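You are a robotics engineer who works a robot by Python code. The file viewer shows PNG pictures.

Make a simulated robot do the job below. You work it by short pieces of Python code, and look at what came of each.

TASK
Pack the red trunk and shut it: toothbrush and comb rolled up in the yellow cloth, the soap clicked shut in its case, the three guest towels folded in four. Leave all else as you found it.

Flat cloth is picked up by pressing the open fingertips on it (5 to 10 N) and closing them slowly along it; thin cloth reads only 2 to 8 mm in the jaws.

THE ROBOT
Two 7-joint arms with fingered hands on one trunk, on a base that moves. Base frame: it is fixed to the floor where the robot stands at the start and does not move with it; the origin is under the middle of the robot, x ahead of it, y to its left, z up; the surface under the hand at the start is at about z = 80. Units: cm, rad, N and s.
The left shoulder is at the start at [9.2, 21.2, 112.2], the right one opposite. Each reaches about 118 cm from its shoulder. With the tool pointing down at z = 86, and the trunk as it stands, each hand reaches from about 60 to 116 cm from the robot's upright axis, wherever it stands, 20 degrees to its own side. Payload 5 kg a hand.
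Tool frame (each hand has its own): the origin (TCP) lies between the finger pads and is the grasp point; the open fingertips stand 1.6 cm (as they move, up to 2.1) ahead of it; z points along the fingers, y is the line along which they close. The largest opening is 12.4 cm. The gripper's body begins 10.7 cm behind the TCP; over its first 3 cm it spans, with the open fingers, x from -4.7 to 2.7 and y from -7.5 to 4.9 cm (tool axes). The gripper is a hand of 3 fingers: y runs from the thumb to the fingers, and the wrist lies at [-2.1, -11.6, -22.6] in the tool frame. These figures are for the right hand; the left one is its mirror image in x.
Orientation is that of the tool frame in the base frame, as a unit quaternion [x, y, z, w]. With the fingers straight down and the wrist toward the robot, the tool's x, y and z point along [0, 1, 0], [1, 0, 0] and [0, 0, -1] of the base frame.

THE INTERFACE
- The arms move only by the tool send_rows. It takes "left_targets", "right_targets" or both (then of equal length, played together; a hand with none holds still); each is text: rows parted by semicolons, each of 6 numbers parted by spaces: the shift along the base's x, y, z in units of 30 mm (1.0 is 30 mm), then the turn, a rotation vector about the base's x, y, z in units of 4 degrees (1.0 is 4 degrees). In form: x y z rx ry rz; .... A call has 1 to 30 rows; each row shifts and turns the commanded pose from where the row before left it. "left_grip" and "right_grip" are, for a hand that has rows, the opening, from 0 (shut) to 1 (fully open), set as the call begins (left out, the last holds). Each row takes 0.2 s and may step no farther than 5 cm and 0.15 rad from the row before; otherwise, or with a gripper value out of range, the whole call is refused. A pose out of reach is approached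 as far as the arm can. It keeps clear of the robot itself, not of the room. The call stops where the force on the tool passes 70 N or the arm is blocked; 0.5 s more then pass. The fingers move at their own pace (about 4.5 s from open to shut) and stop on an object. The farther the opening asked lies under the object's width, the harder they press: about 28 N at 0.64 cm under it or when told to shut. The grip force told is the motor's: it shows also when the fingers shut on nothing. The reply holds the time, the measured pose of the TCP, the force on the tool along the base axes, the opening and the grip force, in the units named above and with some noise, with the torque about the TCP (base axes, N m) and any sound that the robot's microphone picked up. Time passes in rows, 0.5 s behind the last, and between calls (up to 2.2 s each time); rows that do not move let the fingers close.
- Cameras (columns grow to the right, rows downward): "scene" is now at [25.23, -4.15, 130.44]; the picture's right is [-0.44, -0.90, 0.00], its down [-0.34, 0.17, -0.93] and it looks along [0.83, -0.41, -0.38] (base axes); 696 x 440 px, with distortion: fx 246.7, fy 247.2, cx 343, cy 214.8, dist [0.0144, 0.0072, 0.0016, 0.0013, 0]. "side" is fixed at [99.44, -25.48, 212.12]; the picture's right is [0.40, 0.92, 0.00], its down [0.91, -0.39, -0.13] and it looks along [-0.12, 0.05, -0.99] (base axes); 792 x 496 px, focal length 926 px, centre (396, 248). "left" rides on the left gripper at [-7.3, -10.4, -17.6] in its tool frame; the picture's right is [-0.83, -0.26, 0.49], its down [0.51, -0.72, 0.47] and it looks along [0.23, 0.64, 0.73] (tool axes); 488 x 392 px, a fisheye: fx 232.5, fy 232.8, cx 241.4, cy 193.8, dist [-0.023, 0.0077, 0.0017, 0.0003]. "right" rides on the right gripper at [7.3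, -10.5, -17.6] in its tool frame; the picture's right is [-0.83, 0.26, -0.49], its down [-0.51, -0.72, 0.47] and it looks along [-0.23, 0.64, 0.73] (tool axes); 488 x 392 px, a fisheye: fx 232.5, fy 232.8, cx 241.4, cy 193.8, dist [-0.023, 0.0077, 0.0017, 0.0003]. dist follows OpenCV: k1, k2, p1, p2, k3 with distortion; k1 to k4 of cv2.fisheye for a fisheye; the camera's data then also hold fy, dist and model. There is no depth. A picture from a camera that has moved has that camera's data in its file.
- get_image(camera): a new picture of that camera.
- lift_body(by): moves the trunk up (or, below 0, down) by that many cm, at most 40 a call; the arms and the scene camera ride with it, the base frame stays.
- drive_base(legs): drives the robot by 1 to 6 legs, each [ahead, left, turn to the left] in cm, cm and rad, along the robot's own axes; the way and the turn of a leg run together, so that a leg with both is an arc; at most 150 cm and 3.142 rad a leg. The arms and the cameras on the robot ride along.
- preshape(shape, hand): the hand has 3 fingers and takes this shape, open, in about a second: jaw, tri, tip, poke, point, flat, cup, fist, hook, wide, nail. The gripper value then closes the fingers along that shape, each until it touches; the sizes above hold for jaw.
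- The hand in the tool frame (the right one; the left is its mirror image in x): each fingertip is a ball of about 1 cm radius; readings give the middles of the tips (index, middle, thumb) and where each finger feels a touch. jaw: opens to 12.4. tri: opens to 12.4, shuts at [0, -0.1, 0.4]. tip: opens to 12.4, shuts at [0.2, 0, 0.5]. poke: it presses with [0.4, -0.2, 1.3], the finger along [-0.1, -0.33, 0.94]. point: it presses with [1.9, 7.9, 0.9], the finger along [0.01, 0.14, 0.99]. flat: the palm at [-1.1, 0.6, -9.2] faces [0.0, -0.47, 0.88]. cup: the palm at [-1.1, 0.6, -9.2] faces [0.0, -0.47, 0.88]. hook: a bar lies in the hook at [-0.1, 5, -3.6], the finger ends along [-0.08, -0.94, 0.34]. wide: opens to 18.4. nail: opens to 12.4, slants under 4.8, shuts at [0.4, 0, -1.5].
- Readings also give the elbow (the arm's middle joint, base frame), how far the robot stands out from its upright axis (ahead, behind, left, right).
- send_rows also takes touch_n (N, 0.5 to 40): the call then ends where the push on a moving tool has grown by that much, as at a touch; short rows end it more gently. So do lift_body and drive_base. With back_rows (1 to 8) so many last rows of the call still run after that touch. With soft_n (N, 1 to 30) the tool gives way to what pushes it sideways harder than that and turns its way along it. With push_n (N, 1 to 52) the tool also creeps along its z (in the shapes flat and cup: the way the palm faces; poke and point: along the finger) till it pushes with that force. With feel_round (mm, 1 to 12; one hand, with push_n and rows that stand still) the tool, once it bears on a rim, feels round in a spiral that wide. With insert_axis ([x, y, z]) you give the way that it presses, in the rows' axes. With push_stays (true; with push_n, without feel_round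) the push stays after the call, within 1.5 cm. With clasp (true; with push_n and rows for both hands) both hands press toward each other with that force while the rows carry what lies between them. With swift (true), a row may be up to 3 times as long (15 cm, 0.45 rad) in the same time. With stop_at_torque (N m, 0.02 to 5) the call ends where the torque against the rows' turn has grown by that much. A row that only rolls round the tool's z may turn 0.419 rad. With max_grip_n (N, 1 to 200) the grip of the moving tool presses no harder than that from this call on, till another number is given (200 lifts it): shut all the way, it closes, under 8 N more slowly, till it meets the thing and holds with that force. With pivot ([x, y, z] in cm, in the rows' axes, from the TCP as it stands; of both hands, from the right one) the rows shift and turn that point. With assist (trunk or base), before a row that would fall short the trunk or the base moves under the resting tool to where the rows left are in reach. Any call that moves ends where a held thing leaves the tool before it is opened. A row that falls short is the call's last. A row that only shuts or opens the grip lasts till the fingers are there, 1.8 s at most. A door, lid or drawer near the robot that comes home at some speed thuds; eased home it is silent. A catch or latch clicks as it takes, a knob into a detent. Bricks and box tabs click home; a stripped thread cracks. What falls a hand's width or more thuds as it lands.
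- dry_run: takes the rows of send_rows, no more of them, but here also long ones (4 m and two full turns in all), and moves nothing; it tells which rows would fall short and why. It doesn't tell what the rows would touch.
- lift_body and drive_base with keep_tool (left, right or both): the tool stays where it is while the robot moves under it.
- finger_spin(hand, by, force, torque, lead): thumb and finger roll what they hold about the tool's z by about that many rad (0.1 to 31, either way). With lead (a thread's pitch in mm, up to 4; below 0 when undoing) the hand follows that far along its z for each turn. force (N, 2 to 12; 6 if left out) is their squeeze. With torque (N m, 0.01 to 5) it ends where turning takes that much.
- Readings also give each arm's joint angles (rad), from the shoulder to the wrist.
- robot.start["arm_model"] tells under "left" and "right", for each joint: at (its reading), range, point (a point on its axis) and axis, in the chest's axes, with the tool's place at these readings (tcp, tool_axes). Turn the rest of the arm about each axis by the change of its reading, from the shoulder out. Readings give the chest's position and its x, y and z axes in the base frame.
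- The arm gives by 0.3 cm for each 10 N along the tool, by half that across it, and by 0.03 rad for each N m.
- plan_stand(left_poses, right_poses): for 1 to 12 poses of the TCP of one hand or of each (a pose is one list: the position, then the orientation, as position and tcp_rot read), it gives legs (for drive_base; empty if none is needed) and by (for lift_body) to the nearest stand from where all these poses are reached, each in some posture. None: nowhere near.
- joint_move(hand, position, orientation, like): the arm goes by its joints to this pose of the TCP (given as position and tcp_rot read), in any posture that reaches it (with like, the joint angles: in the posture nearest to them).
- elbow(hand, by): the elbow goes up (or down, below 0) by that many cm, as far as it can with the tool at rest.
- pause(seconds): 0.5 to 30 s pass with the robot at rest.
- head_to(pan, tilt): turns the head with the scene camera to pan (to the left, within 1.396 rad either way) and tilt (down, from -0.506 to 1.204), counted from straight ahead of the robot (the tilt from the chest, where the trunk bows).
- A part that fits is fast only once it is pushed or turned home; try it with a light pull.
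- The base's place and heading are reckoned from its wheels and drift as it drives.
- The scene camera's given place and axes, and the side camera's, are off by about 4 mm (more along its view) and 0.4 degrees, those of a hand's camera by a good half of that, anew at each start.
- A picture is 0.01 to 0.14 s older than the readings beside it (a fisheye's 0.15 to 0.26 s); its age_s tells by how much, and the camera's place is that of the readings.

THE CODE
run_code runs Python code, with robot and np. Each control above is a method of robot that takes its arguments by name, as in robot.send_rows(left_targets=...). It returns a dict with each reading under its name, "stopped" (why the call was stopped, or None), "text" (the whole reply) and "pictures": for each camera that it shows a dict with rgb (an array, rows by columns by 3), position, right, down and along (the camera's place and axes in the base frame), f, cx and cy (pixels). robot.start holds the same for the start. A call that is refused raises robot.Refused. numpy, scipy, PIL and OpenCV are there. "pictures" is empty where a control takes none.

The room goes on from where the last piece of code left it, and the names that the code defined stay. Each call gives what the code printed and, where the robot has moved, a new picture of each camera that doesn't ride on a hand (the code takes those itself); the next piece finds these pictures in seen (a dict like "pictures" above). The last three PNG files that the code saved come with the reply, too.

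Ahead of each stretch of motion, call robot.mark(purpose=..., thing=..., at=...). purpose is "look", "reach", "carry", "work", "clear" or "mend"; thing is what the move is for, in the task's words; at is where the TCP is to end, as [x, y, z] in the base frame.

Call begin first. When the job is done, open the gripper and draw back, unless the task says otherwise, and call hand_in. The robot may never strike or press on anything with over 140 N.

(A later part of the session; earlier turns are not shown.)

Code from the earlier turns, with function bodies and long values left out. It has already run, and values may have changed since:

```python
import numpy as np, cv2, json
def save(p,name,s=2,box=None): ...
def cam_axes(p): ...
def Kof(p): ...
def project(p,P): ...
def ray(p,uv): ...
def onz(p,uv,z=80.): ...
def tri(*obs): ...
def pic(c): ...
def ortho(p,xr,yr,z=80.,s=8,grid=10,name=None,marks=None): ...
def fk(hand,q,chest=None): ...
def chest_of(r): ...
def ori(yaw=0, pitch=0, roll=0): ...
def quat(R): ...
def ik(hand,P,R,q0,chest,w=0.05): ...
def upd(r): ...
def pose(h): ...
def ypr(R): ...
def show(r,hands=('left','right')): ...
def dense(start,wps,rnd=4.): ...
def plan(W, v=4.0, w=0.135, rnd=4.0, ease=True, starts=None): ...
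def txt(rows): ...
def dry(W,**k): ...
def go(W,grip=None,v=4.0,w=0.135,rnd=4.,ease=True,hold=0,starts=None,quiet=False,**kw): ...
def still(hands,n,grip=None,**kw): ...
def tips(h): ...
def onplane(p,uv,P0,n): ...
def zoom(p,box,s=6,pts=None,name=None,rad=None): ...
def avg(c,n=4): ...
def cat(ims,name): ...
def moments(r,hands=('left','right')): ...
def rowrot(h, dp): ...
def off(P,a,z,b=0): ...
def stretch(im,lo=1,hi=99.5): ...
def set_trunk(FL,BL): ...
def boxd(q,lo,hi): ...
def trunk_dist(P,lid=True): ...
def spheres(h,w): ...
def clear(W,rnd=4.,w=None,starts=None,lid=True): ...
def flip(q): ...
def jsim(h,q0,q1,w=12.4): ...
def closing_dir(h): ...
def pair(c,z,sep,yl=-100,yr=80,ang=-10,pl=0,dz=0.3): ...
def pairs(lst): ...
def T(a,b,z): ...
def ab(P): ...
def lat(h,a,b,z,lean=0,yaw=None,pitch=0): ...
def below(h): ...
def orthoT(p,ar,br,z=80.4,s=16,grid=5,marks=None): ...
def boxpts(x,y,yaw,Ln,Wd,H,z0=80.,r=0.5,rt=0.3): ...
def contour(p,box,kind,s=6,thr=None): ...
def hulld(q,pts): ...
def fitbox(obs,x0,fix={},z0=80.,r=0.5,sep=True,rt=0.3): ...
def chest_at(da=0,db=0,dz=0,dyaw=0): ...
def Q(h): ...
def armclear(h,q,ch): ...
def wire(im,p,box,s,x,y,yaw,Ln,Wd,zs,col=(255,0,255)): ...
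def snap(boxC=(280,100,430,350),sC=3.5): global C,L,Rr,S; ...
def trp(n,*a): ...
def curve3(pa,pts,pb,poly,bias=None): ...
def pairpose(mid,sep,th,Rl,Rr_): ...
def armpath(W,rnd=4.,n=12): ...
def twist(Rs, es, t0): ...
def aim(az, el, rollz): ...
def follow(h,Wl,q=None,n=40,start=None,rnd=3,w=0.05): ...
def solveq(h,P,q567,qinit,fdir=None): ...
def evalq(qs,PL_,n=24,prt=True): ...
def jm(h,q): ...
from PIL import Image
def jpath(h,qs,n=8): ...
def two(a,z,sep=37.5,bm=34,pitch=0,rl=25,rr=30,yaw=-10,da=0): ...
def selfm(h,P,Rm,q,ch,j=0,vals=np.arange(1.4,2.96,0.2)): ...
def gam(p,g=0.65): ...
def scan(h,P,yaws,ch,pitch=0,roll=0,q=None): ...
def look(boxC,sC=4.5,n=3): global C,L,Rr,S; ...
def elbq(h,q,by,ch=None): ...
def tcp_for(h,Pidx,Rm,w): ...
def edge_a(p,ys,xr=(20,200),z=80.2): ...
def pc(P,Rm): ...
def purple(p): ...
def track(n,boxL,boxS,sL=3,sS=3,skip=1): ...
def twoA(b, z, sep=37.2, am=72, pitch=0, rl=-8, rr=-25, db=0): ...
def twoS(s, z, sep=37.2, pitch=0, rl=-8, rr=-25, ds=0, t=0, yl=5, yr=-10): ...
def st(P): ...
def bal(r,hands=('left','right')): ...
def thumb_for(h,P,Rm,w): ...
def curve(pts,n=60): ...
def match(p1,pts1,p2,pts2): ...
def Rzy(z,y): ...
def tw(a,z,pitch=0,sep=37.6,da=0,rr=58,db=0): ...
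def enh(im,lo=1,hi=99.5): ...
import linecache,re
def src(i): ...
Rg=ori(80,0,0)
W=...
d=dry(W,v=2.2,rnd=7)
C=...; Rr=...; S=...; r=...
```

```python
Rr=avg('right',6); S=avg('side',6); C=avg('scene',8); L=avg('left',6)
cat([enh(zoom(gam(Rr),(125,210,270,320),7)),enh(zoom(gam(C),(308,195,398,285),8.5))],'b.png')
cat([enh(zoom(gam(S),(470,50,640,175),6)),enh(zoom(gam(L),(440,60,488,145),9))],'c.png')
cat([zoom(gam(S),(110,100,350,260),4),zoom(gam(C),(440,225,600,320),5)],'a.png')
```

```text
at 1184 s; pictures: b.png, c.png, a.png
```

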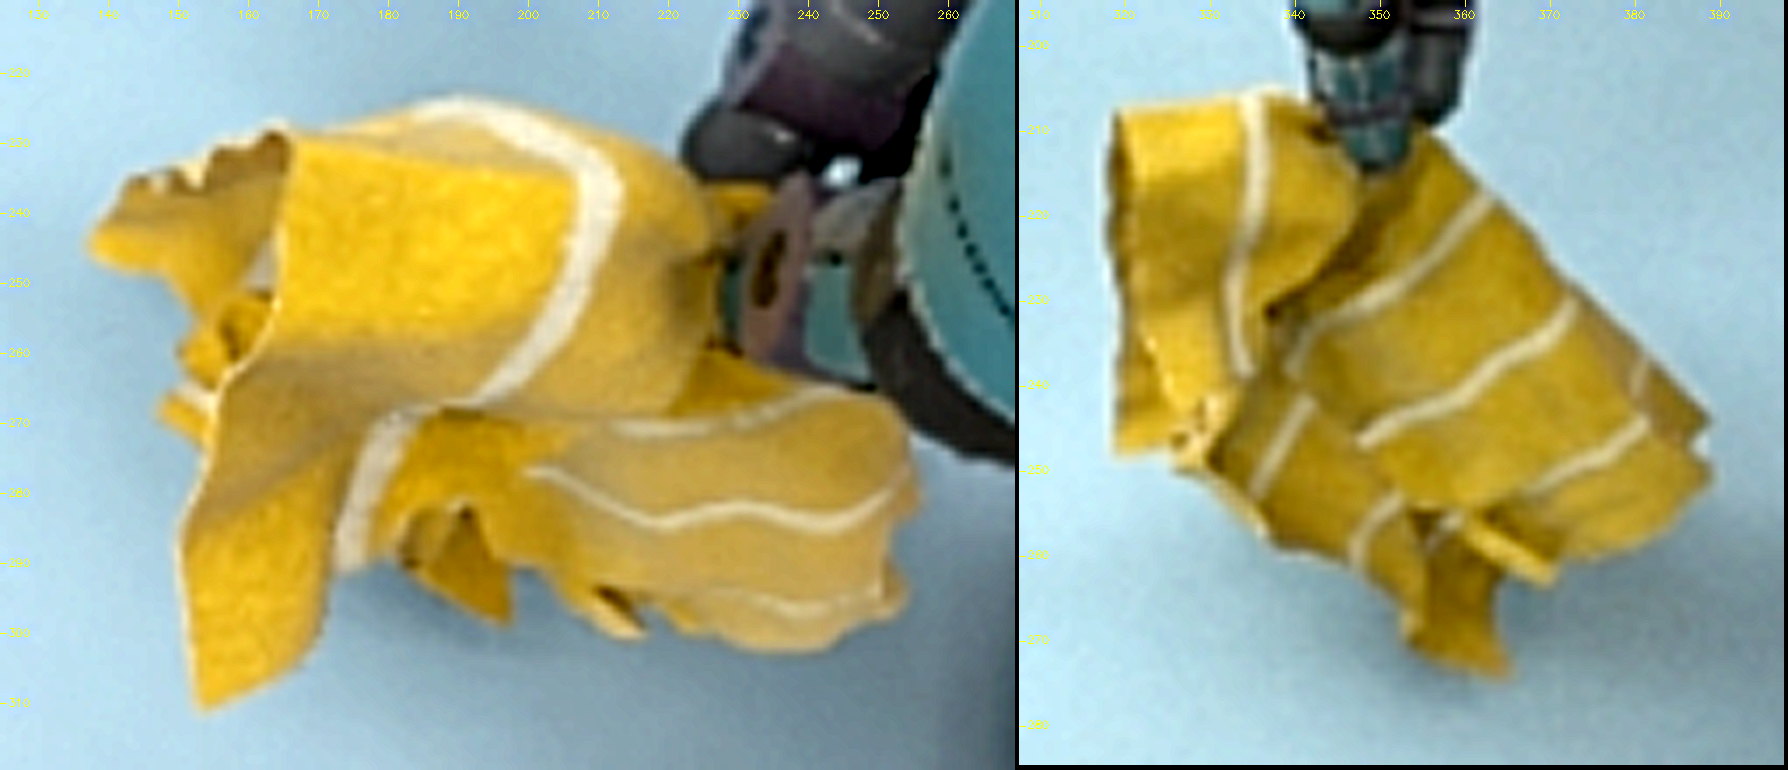

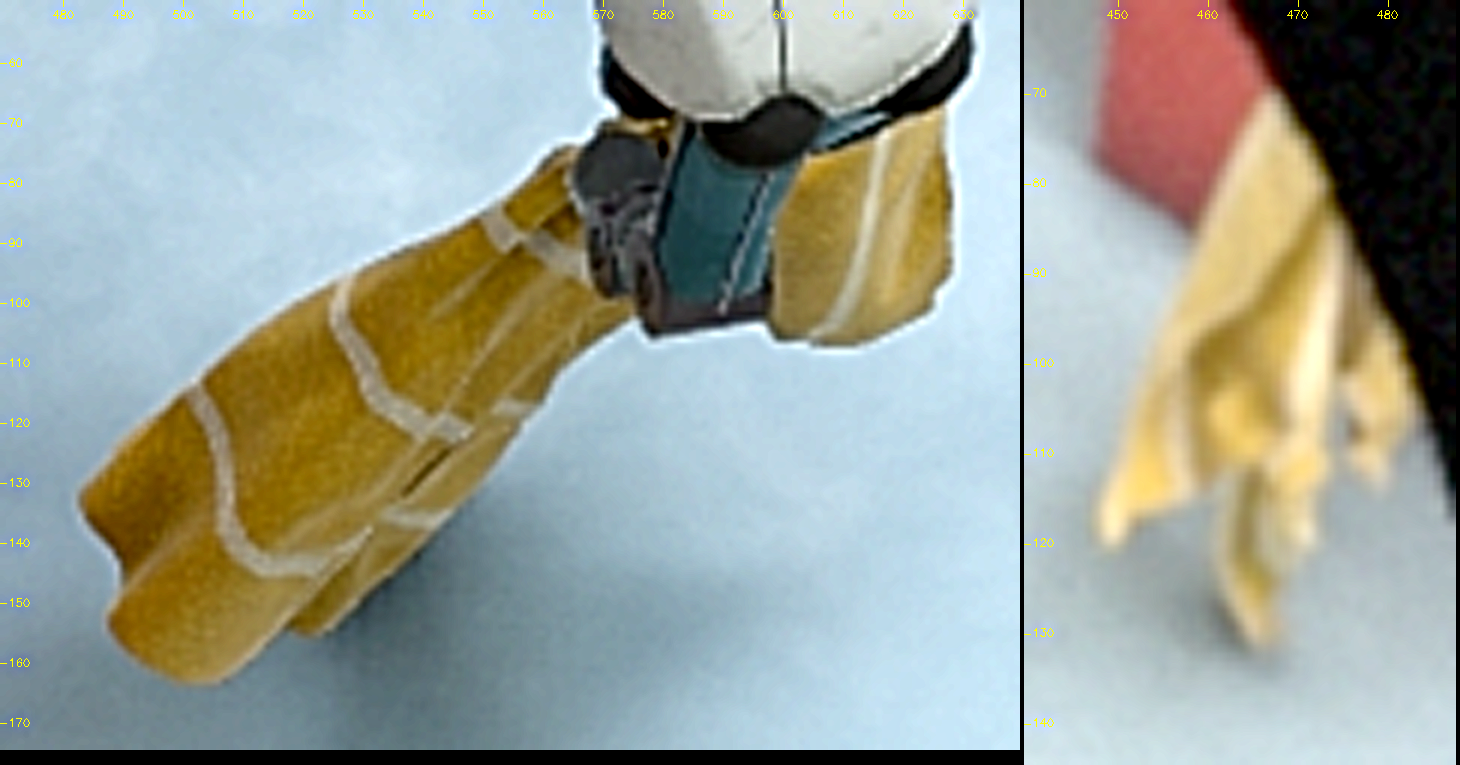

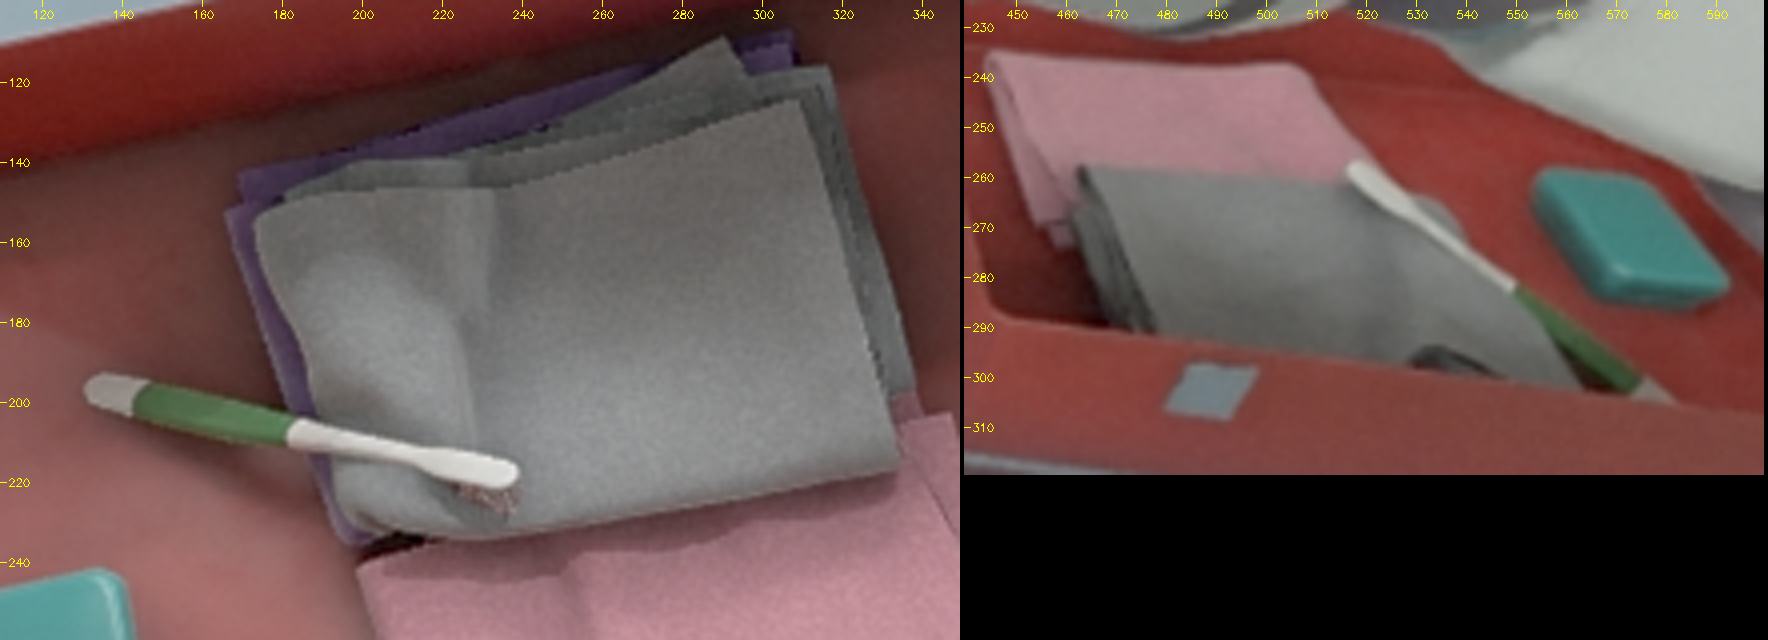

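```python
for nm,uv in [('K1',(153,310.5)),('K2',(137,244)),('K3',(197,298.5)),('K4',(216,299.5)),('tip150',(147.5,268))]:
    print(nm)
    for z in [84,87,90,93,96,99]:
        P=np.ravel(onz(Rr,uv,z)); print('  ',z,ab(P),'C',project(C,np.atleast_2d(P)).round(0),'S',project(S,np.atleast_2d(P)).round(0),'L',project(L,np.atleast_2d(P)).round(0))
print(ab(Rr['position']),Rr['position'][2],ab(C['position']),C['position'][2],ab(L['position']),L['position'][2])
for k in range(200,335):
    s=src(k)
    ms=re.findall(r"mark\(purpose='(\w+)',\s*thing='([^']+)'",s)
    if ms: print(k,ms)
```

```text
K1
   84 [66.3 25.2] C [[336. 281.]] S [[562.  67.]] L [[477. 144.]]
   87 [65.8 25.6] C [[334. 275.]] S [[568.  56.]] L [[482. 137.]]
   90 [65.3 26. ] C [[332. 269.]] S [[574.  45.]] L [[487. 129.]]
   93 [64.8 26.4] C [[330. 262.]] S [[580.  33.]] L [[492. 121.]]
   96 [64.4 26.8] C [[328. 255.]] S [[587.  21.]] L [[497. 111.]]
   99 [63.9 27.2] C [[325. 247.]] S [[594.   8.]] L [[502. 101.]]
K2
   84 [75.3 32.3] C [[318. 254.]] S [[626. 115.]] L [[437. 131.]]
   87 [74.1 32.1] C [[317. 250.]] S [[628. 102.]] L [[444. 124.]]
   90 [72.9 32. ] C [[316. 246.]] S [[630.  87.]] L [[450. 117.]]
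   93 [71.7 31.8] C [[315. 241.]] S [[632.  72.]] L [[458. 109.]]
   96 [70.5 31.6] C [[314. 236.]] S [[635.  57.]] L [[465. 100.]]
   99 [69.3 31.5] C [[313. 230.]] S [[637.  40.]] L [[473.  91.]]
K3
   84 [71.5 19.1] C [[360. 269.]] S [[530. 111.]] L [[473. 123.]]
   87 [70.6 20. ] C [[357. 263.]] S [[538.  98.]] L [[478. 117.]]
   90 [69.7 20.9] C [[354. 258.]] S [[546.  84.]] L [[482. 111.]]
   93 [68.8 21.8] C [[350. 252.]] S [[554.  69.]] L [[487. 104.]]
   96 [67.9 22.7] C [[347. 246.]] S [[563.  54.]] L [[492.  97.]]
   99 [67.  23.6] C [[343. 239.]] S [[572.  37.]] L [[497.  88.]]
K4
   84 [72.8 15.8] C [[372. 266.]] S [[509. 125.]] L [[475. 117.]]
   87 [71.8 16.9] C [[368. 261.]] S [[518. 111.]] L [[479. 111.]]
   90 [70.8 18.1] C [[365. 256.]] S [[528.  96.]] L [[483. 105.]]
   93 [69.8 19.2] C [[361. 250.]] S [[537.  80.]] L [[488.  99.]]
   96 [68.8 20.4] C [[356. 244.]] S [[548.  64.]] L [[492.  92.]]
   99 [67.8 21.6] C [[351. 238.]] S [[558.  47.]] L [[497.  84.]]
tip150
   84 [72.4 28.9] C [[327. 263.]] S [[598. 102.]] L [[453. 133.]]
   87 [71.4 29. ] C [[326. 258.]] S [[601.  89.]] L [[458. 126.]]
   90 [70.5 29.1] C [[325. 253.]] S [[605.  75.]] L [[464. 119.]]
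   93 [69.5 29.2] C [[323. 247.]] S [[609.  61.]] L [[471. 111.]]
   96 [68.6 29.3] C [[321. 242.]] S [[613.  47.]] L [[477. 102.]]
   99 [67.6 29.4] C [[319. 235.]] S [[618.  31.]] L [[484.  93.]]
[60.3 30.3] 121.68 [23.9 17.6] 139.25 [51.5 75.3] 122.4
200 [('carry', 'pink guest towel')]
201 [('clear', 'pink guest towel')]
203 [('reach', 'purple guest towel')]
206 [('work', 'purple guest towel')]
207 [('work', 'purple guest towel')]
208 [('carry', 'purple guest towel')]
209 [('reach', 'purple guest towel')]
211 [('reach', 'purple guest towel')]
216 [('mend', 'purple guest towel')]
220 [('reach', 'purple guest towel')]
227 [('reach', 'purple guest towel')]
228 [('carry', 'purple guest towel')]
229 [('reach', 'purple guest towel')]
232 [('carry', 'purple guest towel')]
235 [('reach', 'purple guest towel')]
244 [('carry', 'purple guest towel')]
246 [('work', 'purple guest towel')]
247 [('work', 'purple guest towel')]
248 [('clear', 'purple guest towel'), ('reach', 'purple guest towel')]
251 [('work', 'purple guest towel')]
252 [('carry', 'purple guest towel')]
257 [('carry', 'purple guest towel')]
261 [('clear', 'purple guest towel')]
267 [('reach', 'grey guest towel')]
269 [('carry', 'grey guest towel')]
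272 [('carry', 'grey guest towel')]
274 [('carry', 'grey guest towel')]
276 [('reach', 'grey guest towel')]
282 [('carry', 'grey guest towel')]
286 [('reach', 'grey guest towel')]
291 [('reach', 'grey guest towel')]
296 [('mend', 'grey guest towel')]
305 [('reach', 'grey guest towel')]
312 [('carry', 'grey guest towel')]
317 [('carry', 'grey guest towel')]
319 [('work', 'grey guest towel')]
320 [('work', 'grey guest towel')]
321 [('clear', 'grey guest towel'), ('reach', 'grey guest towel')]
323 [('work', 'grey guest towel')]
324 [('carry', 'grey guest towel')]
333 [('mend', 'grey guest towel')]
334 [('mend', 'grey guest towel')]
at 1184 s; pictures: none, as the robot has not moved
```

```python
Rr_=ori(-10,2,0)
W={'right':[(T(66,25,104),Rr_),(T(68.5,28,99.5),Rr_),(T(72,31,96),Rr_),(T(77,31.5,93.5),Rr_),(T(83,31.5,88.5),Rr_),(T(87,31.5,85),Rr_)]}
print(clear(W,w=0),armpath(W)); d=dry(W,v=1.4,rnd=2)
print(follow('right',W['right'],n=6).round(1))
robot.mark(purpose='mend',thing='yellow cloth and comb',at=T(87,31.5,85).tolist())
if 'every row' in d['text']:
    r=go(W,v=1.3,rnd=2,hold=1)
    Rr=avg('right',3); S=avg('side',3); C=avg('scene',4); L=avg('left',2)
    cat([zoom(gam(Rr),(60,170,340,392),3.4),zoom(gam(C),(270,190,400,300),6.5)],'b.png')
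    cat([orthoT(S,(58,96),(8,48),z=80.5,s=22),orthoT(C,(58,96),(8,48),z=80.5,s=22)],'c.png')
```

```text
{'right': (5.8, 9, 6.0)} {'right': (7.4, np.float64(6.0), 0.0, [52.0, -19.0, 107.0], [1.7, 0.2, -1.4, 1.4, 0.6, -1.4, 1.2])}
28 rows: every row is in reach
right fingertips at the last pose, as now bent (base frame): [[91.9, 16.7, 84.4], [92.0, 14.3, 84.7], [90.3, 15.9, 84.6]]
[[  0.    1.8   0.5  -1.2   2.    0.8  -1.8   1.3   0.   49.2 -30.5 114.3]
 [  1.2   1.8   0.4  -1.3   2.1   0.8  -1.8   1.4   0.   50.1 -28.2 112.7]
 [  2.4   1.8   0.3  -1.3   1.9   0.7  -1.8   1.4   0.   51.  -25.3 110.7]
 [  3.6   1.8   0.3  -1.4   1.8   0.6  -1.6   1.4   0.   51.6 -23.2 109.7]
 [  4.8   1.7   0.3  -1.4   1.6   0.6  -1.5   1.3   0.   51.7 -21.6 108.3]
 [  6.    1.7   0.2  -1.4   1.4   0.6  -1.3   1.2   0.   52.  -19.5 107.1]]
t 1191.1 stopped: None
  right [91.2, 15.87, 85.05] ypr [-10.3   1.8  -0. ] F [0.0, 0.0, -0.6] w 0.0 gf 12.0 elb [52.4, -19.6, 108.71]
  > right joints allow a turn about the tool's z of: [1.745, -2.269]
at 1191 s; pictures: scene, side, b.png, c.png
```

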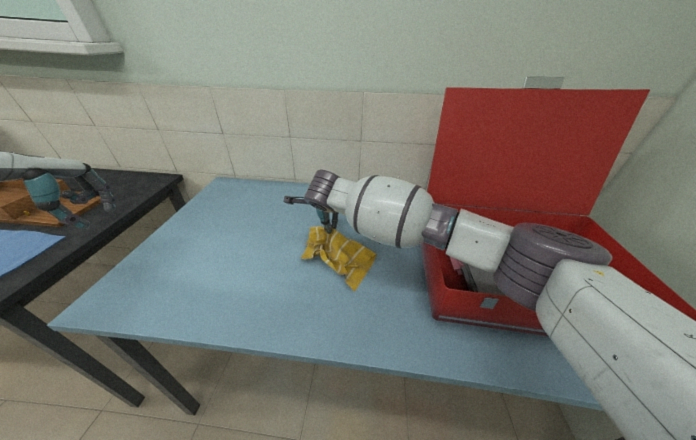

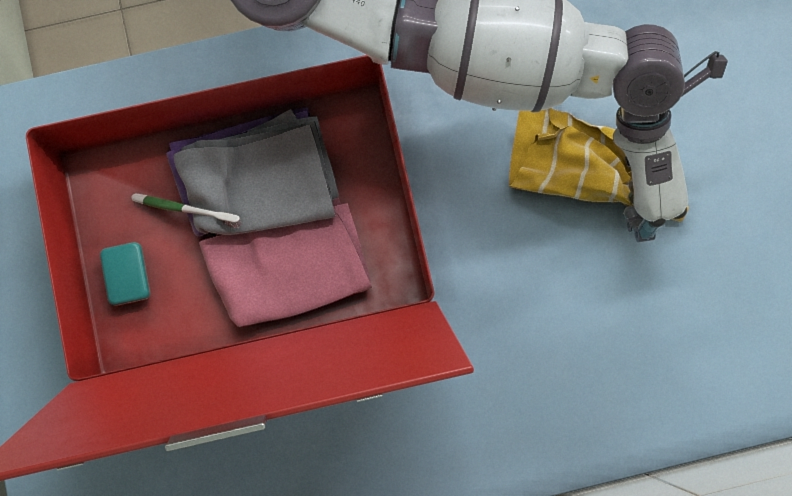

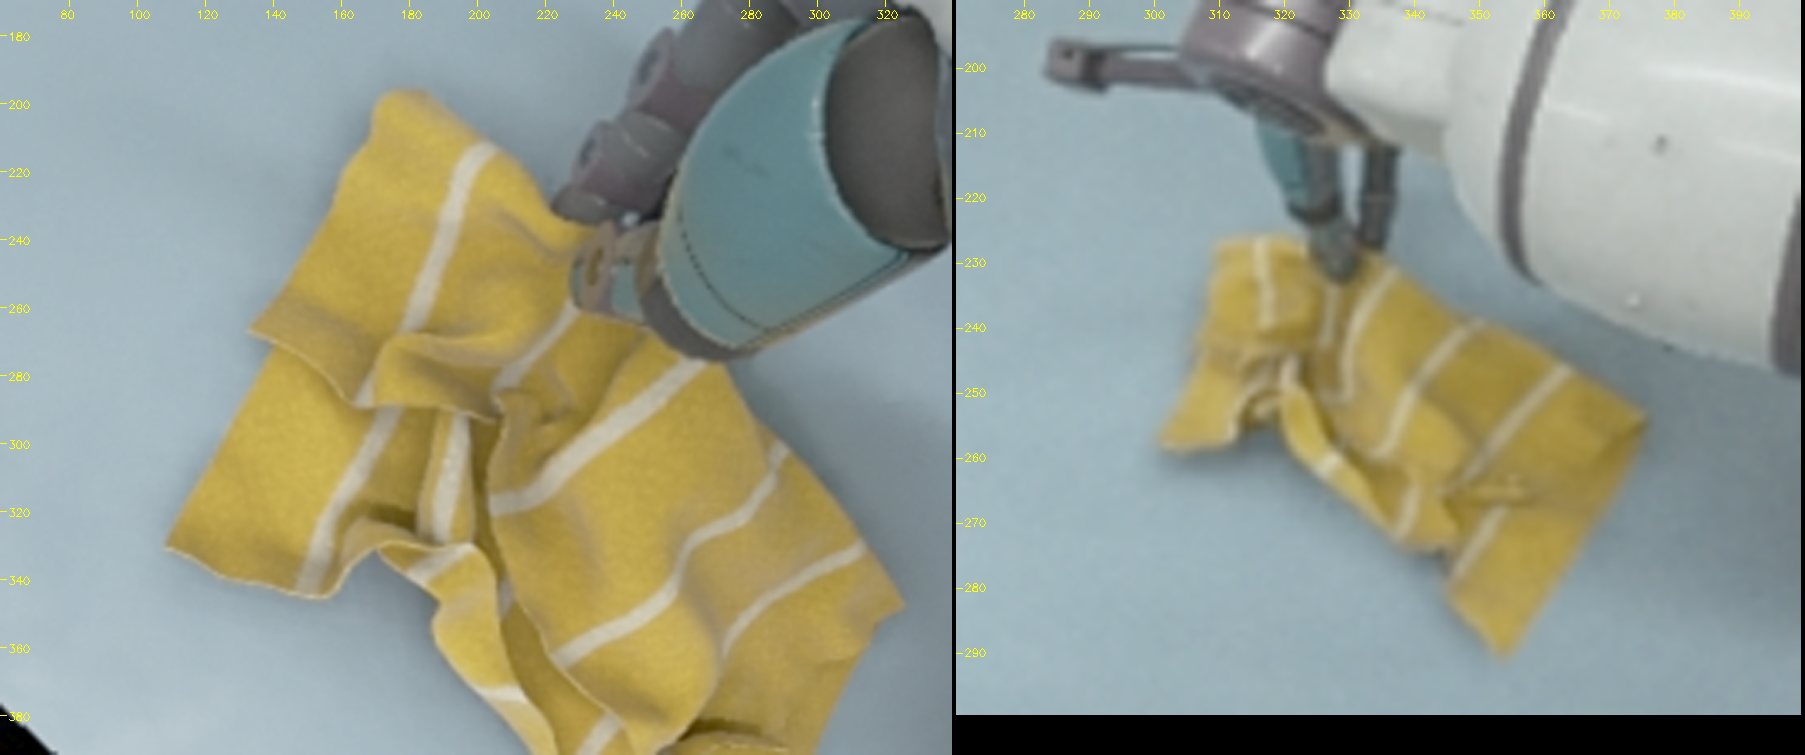

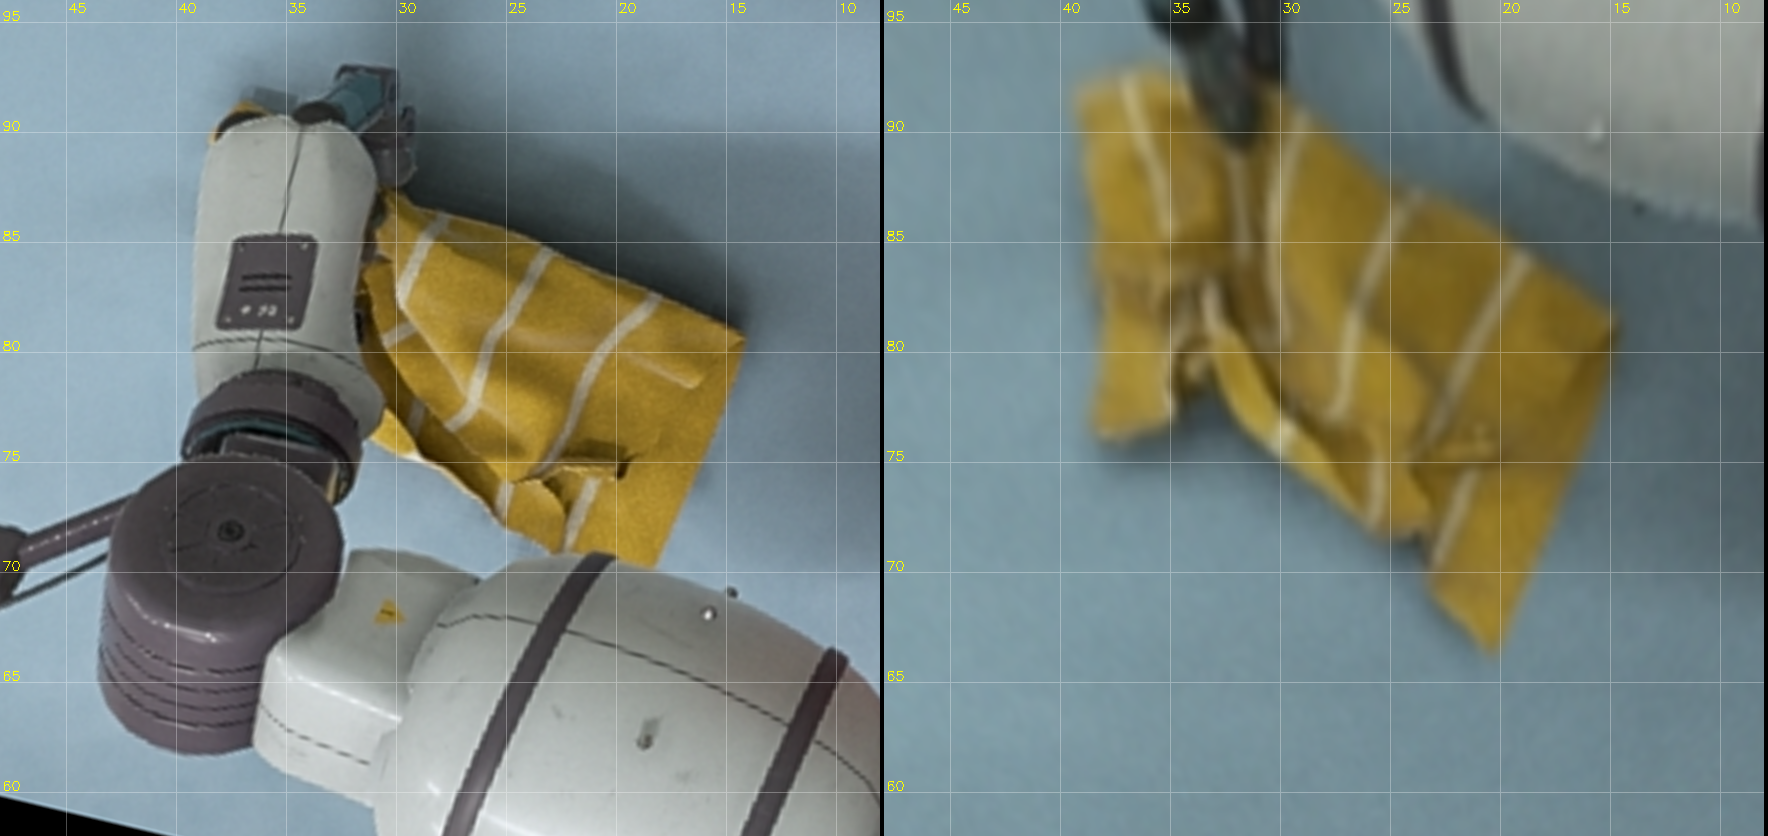

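```python
Wr=[(T(87,31.5,90),Rr_),(T(80,24,94),ori(15,3)),(T(71,19,93),ori(50,3))]
Wl=[(T(66,68,102),ori(-35,0,-4)),(T(73,53,98),ori(-70,0)),(T(78,42,93),ori(-95,0))]
W={'right':Wr,'left':Wl}
print(clear(W,w=4),armpath(W)); d=dry(W,v=3,w=0.12,rnd=3)
print(follow('right',Wr,n=4).round(1)); print(follow('left',Wl,n=4).round(1))
if 'every row' in d['text']:
    robot.mark(purpose='clear',thing='yellow cloth',at=T(87,31.5,90).tolist())
    r=go({'right':[(T(87,31.5,84.2),Rr_)]},grip={'right':3.5},v=0.5,hold=4,quiet=True)
    robot.mark(purpose='mend',thing='yellow cloth corners',at=T(69.5,21.5,82).tolist())
    r=go(W,v=3,w=0.12,rnd=3)
    r=upd(robot.preshape(shape='tip',hand='right'))
    Rr=avg('right',3); S=avg('side',3); C=avg('scene',4); L=avg('left',3)
    cat([orthoT(Rr,(60,92),(10,44),z=80.4,s=26),orthoT(L,(60,92),(10,44),z=80.4,s=26)],'b.png')
    cat([orthoT(S,(60,92),(10,44),z=80.4,s=26),orthoT(C,(60,92),(10,44),z=80.4,s=26)],'c.png')
```

```text
{'right': (5.8, 9, 0.0), 'left': (13.9, 9, 3.0)} {'right': (8.6, np.float64(0.0), 0.0, [41.0, -41.0, 113.0], [1.8, 0.7, -1.4, 1.9, 1.3, -0.9, 0.2]), 'left': (21.7, np.float64(3.0), 0.0, [51.0, 63.0, 107.0], [1.6, 0.8, -0.9, 1.5, 1.7, -1.4, -1.0])}
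17 rows: every row is in reach
left fingertips at the last pose, as now bent (base frame): [[83.7, 24.7, 92.4], [85.5, 28.1, 98.6], [84.4, 31.0, 92.6]]
right fingertips at the last pose, as now bent (base frame): [[72.9, 7.5, 92.4], [75.1, 6.3, 92.7], [72.8, 5.6, 92.6]]
[[  0.    1.8   0.2  -1.5   1.4   0.6  -1.3   1.3   0.   52.4 -19.6 108.7]
 [  1.    1.8   0.2  -1.4   1.4   0.7  -1.4   1.3   0.   52.7 -20.8 110.8]
 [  2.    1.8   0.5  -1.4   1.8   0.8  -1.2   0.9   0.   47.4 -32.8 112.7]
 [  3.    1.8   0.7  -1.4   1.9   1.2  -1.    0.2   0.   40.6 -40.5 112.1]]
[[  0.    1.3   1.7  -0.8   1.8   1.7  -0.9   0.1   0.   20.7  82.8 126.1]
 [  1.    1.4   1.5  -0.8   1.8   1.7  -1.1  -0.2   0.   28.4  81.1 119.7]
 [  2.    1.5   1.1  -0.9   1.7   1.7  -1.3  -0.6   0.   41.7  73.2 111.8]
 [  3.    1.6   0.8  -1.    1.5   1.7  -1.4  -1.    0.   50.6  62.9 107.9]]
t 1196.3 stopped: None
  right [73.18, 6.49, 92.99] ypr [50.1  3.2 -0.1] F [-0.4, 0.1, -0.4] w 3.54 gf 0.1 elb [40.8, -40.8, 113.8]
  left [84.11, 27.83, 92.93] ypr [-95.2   0.1   0.2] F [-0.8, 0.4, 0.2] w 4.38 gf 0.0 elb [50.5, 62.39, 106.89]
  > left joints allow a turn about the tool's z of: [2.094, -3.665]
  > right joints allow a turn about the tool's z of: [2.618, -3.142]
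at 1198 s; pictures: scene, side, b.png, c.png
```

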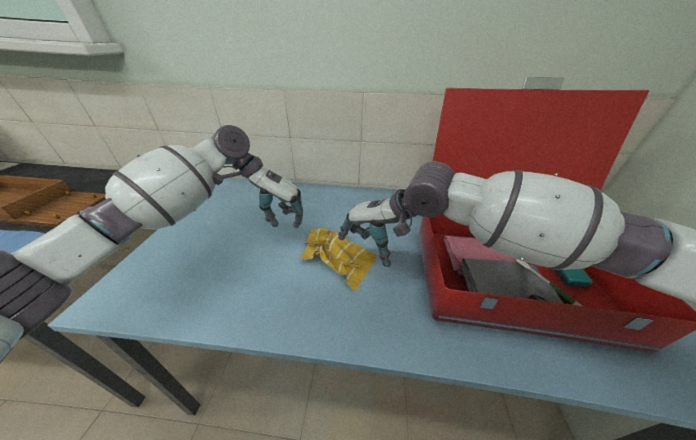

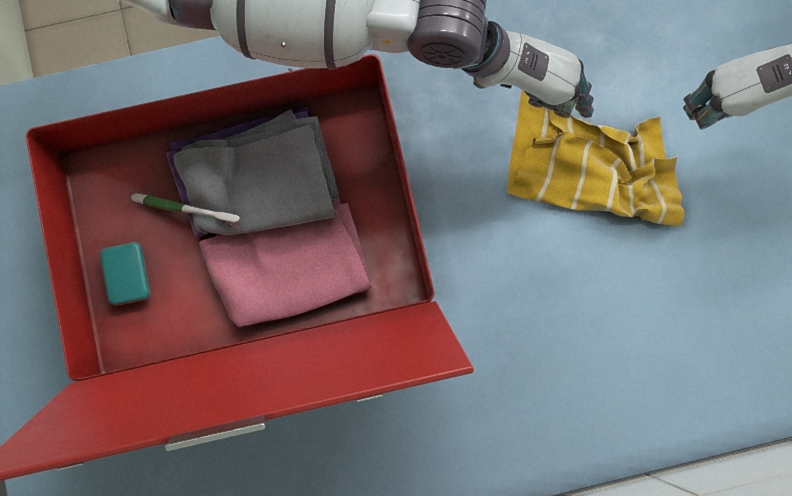

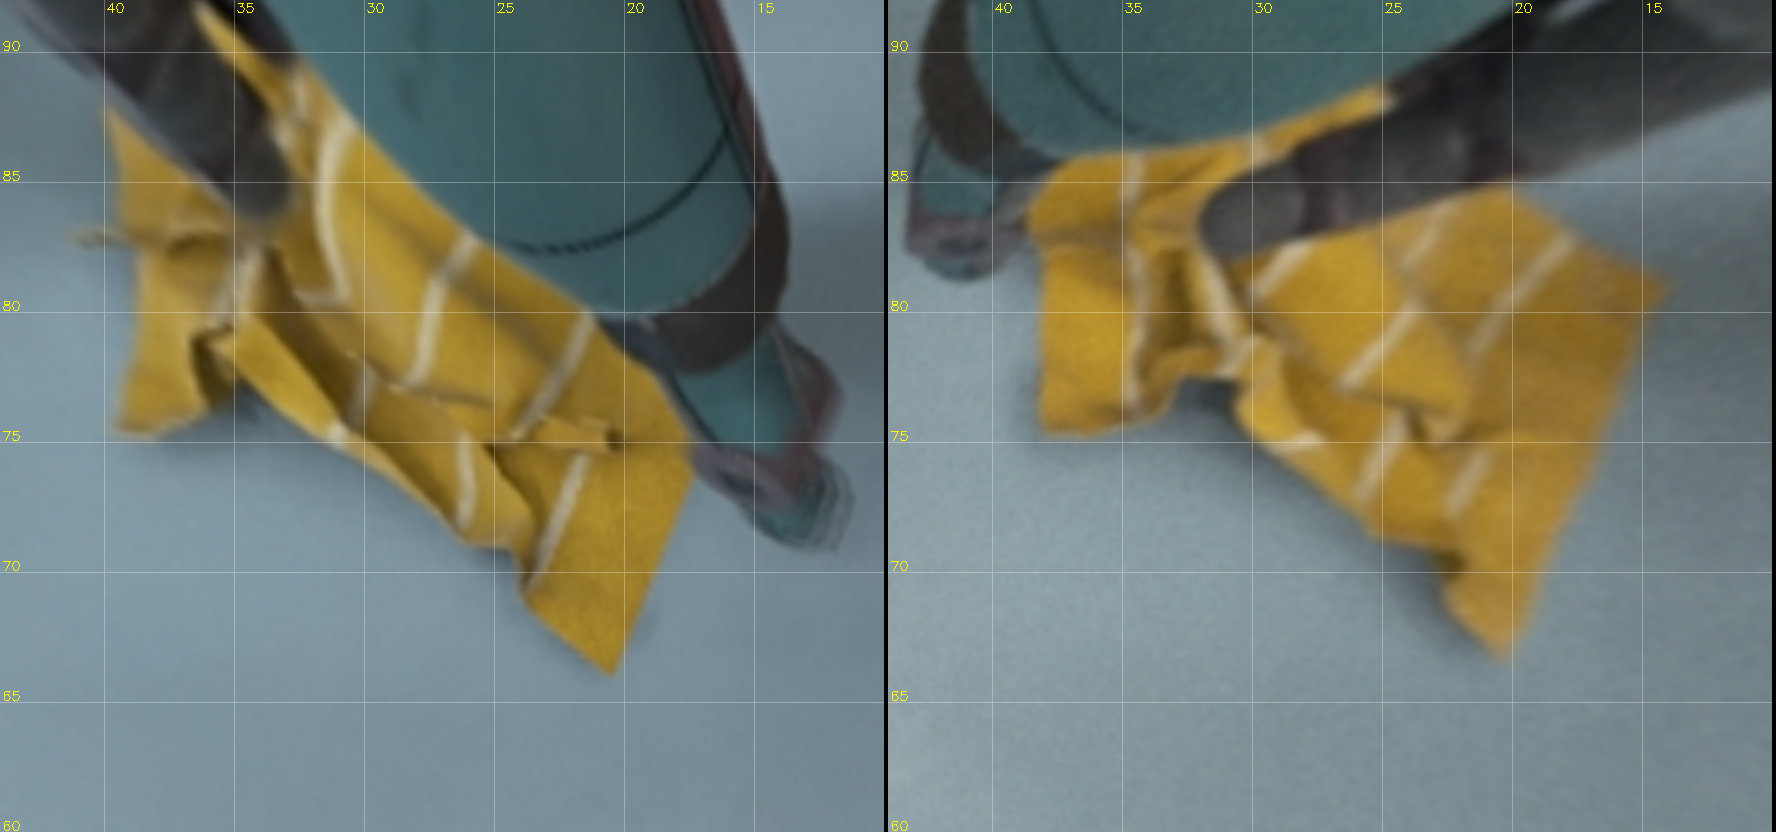

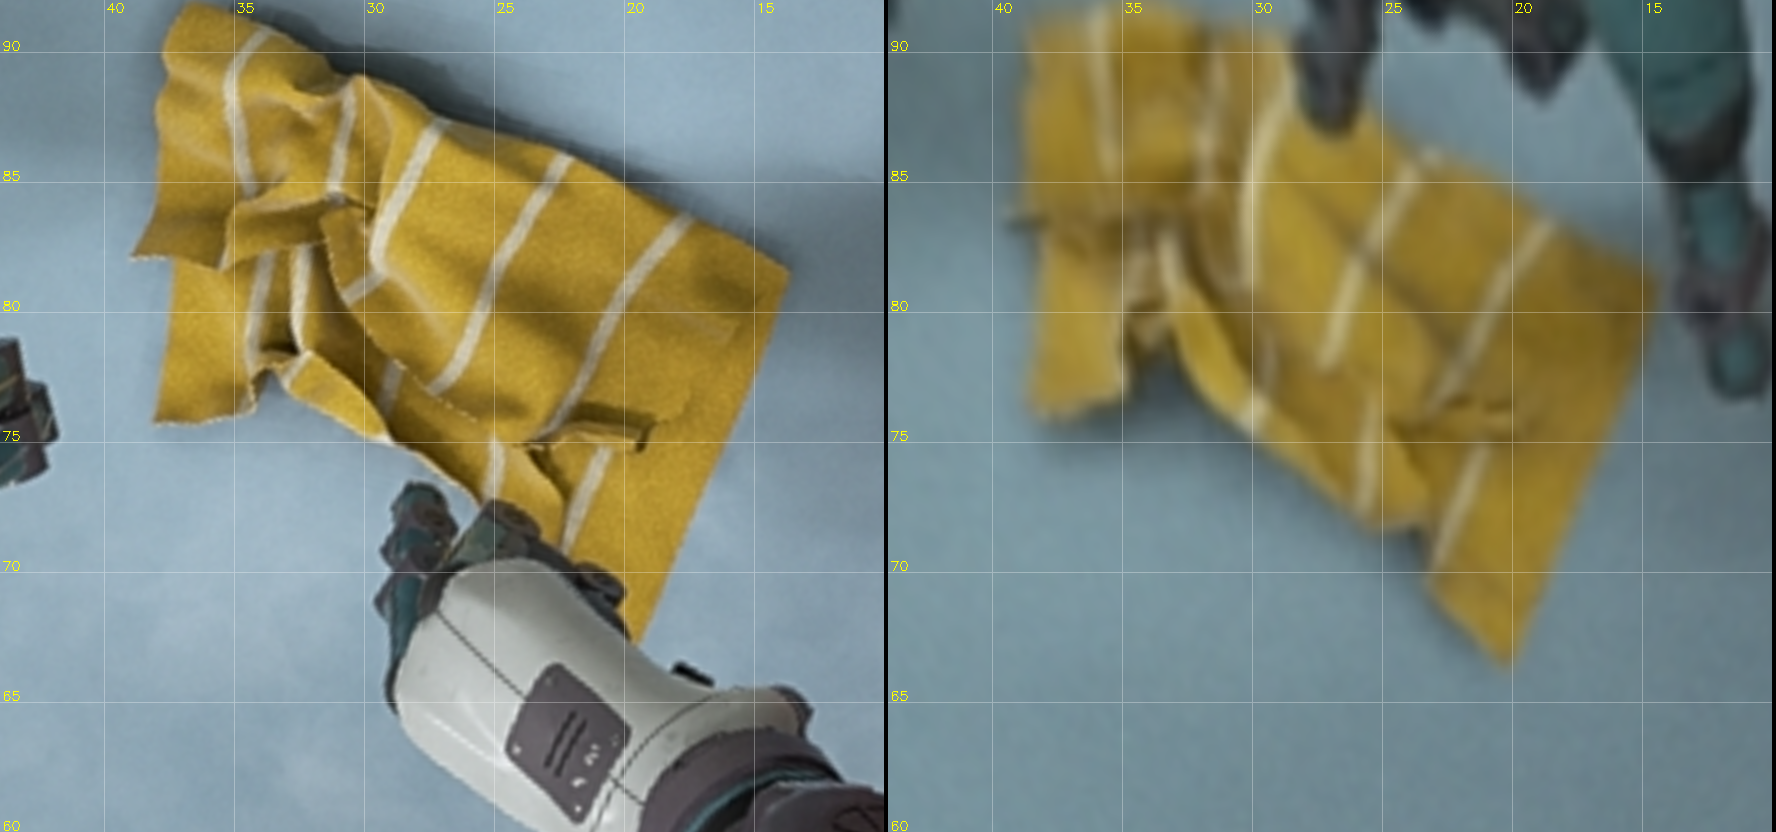

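```python
RL=ori(-100,0); RR=ori(58,0.5)
W={'left':[(T(77.7,36.2,86.5),RL),(T(77.7,35.5,83.3),RL)],'right':[(T(69.9,21.3,86.5),RR),(T(69.8,21.5,83.5),RR)]}
print(clear(W,w=6),armpath(W)); 
robot.mark(purpose='reach',thing='yellow cloth corners',at=T(69.8,21.5,82).tolist())
r=go(W,grip={'left':3.0,'right':2.6},v=0.62,w=0.05,rnd=1.5,hold=1)
M0={h:np.array(r[h+'_moment']) for h in ('left','right')}; F0={h:np.array(r[h+'_wrist_force']) for h in ('left','right')}
Rr=avg('right',2); L=avg('left',2)
tl=tips('left'); tr=tips('right'); print([(ab(x),x[2].round(1)) for x in tl],[(ab(x),x[2].round(1)) for x in tr])
cat([orthoT(L,(68,88),(26,46),z=80.4,s=36,marks=[ab(tl[0]),ab(tl[2])]),orthoT(Rr,(60,80),(11,31),z=80.4,s=36,marks=[ab(tr[0]),ab(tr[2])])],'b.png')
```

```text
{'left': (4.2, 9, 2.0), 'right': (4.3, 9, 2.0)} {'left': (16.1, np.float64(2.0), 0.0, [51.0, 58.0, 102.0], [1.5, 0.7, -1.0, 1.4, 1.6, -1.4, -1.1]), 'right': (7.1, np.float64(2.0), 0.0, [42.0, -38.0, 110.0], [1.7, 0.7, -1.5, 1.8, 1.3, -0.9, 0.0])}
t 1202.9 stopped: None
  left [82.68, 21.42, 83.26] ypr [-100.1    0.    -0.3] F [-0.6, 0.4, 0.3] w 2.84 gf 0.0 elb [51.09, 58.39, 102.49]
  right [72.42, 9.05, 83.44] ypr [58.1  0.6  0. ] F [0.0, -0.1, -0.8] w 2.7 gf 0.1 elb [42.21, -37.99, 109.61]
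  > left joints allow a turn about the tool's z of: [2.094, -3.665]
  > right joints allow a turn about the tool's z of: [2.793, -2.967]
[(array([77.6, 33. ]), np.float64(82.7)), (array([79. , 35.9]), np.float64(88.9)), (array([77.7, 38. ]), np.float64(82.8))] [(array([70.4, 23.6]), np.float64(82.9)), (array([70.8, 20.5]), np.float64(89.0)), (array([68.9, 19.3]), np.float64(83.1))]
at 1203 s; pictures: scene, side, b.png
```

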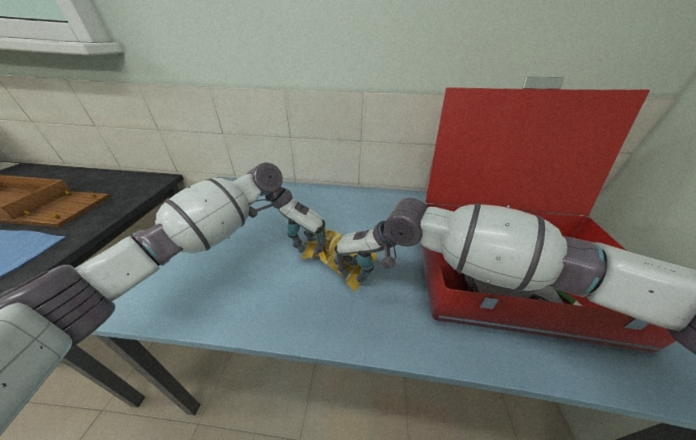

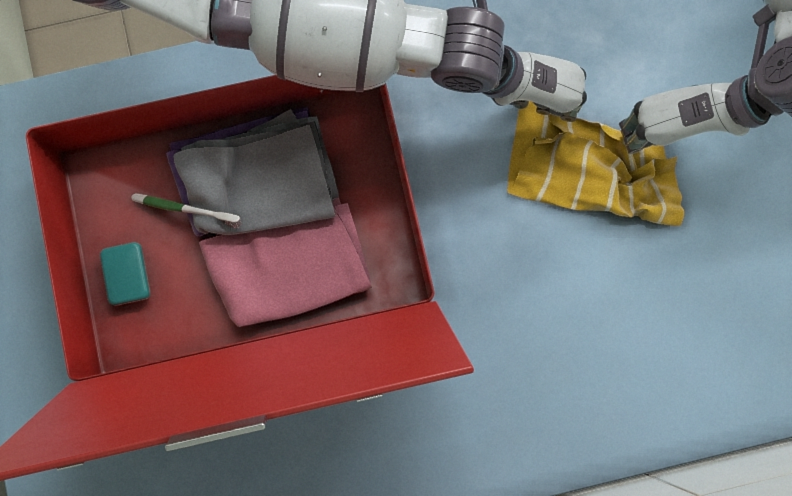

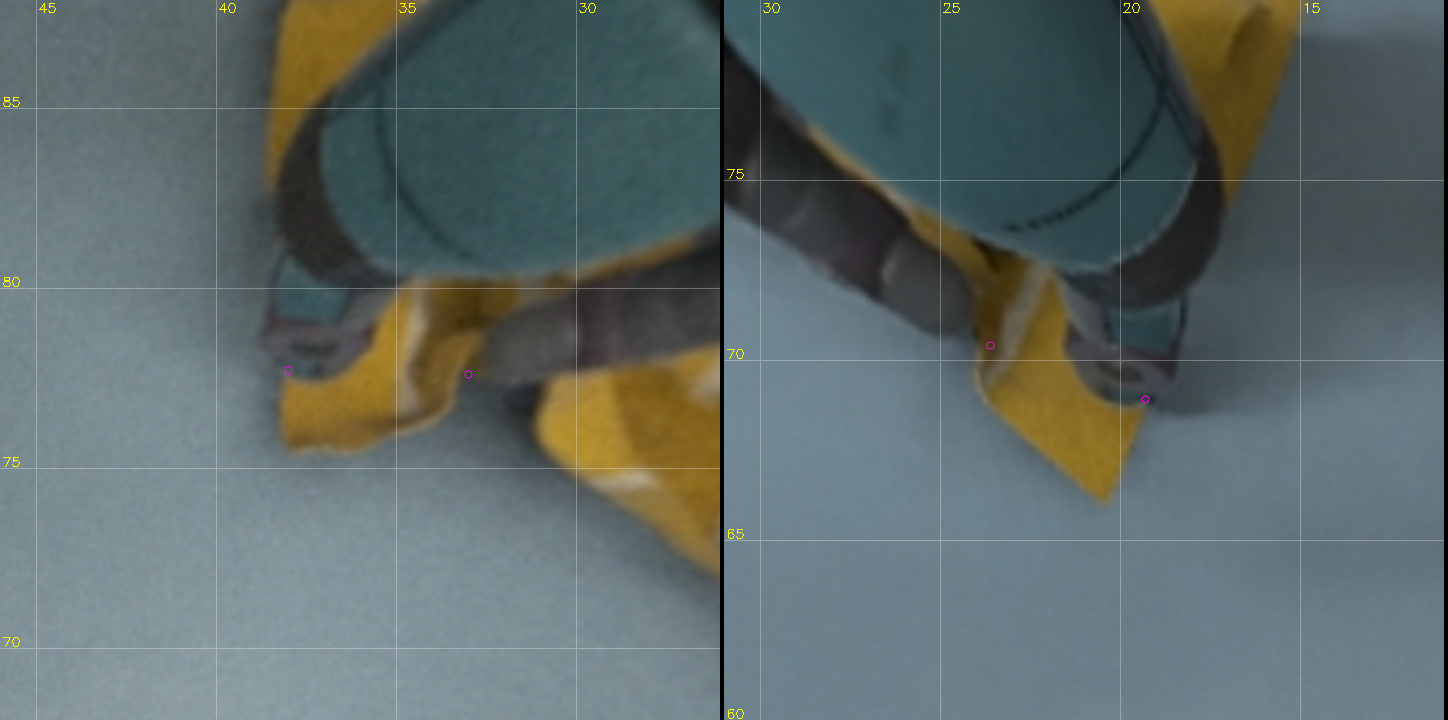

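```python
W={'left':[(T(78.3,35.2,81.85),RL)],'right':[(T(69.95,21.9,82.05),RR)]}
r=go(W,v=0.8,quiet=True)
r=still(('left','right'),6,push_n=7); bal(r)
r=show(robot.send_rows(left_targets=txt(np.zeros((12,6))),right_targets=txt(np.zeros((12,6))),left_grip=0,right_grip=0,push_n=7,max_grip_n=7.5))
r=still(('left','right'),2,grip={'left':0,'right':0},max_grip_n=14)
L=avg('left',2); Rr=avg('right',2)
cat([zoom(gam(L),(150,150,340,330),4),zoom(gam(Rr),(150,150,340,330),4)],'b.png')
```

```text
t 1205.5 stopped: None
  left [83.24, 21.06, 81.45] ypr [-100.1    0.3    0.3] F [-1.2, 0.5, 6.1] w 3.16 gf 0.2 elb [51.29, 57.79, 101.99]
  right [72.64, 9.4, 81.9] ypr [58.1  0.7 -0. ] F [-0.7, -1.2, 6.7] w 2.64 gf 0.1 elb [42.39, -37.4, 108.59]
  > left_mean force: [-0.95, 0.31, 4.57]
  > left_touch: [-, -, [-0.51, -3.09, 1.63]]
  > right_mean force: [-0.34, -0.83, 5.74]
  > right_touch: [[0.48, 2.44, 1.75], -, [0.42, -2.68, 1.59]]
  > left joints allow a turn about the tool's z of: [2.094, -2.618]
  > right joints allow a turn about the tool's z of: [2.793, -2.967]
  load at tool y: {'left': 0.8, 'right': -1.0}
t 1210.1 stopped: None
  left [83.21, 21.09, 81.5] ypr [-100.    -0.3    0.3] F [-1.0, -0.1, 9.0] w 0.0 gf 7.3 elb [51.29, 57.79, 101.99]
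  right [72.61, 9.46, 81.97] ypr [58.1  0.6  0. ] F [0.4, 1.1, 5.5] w 0.0 gf 7.1 elb [42.39, -37.4, 108.59]
  > left_mean force: [-1.17, -0.77, 6.98]
  > left_touch: [-, -, [-0.4, -1.6, 1.71]]
  > right_mean force: [-1.62, -0.02, 6.85]
  > right_touch: [-, -, [0.45, -1.45, 1.71]]
  > left joints allow a turn about the tool's z of: [2.094, -2.618]
  > right joints allow a turn about the tool's z of: [2.793, -2.967]
t 1210.8 stopped: None
  left [83.28, 21.04, 81.5] ypr [-100.    -0.     0.3] F [1.0, 0.4, 8.8] w 0.0 gf 13.6 elb [51.29, 57.79, 101.99]
  right [72.7, 9.45, 81.88] ypr [58.1  0.8  0.1] F [-0.3, -0.1, 4.4] w 0.0 gf 14.3 elb [42.38, -37.41, 108.5]
  > left_mean force: [0.17, 0.25, 8.68]
  > left_touch: [[-1.27, 1.25, 1.62], -, [-0.72, -1.46, 1.69]]
  > right_mean force: [-0.1, 0.16, 5.07]
  > left joints allow a turn about the tool's z of: [2.094, -2.618]
  > right joints allow a turn about the tool's z of: [2.793, -2.967]
at 1211 s; pictures: scene, side, b.png
```

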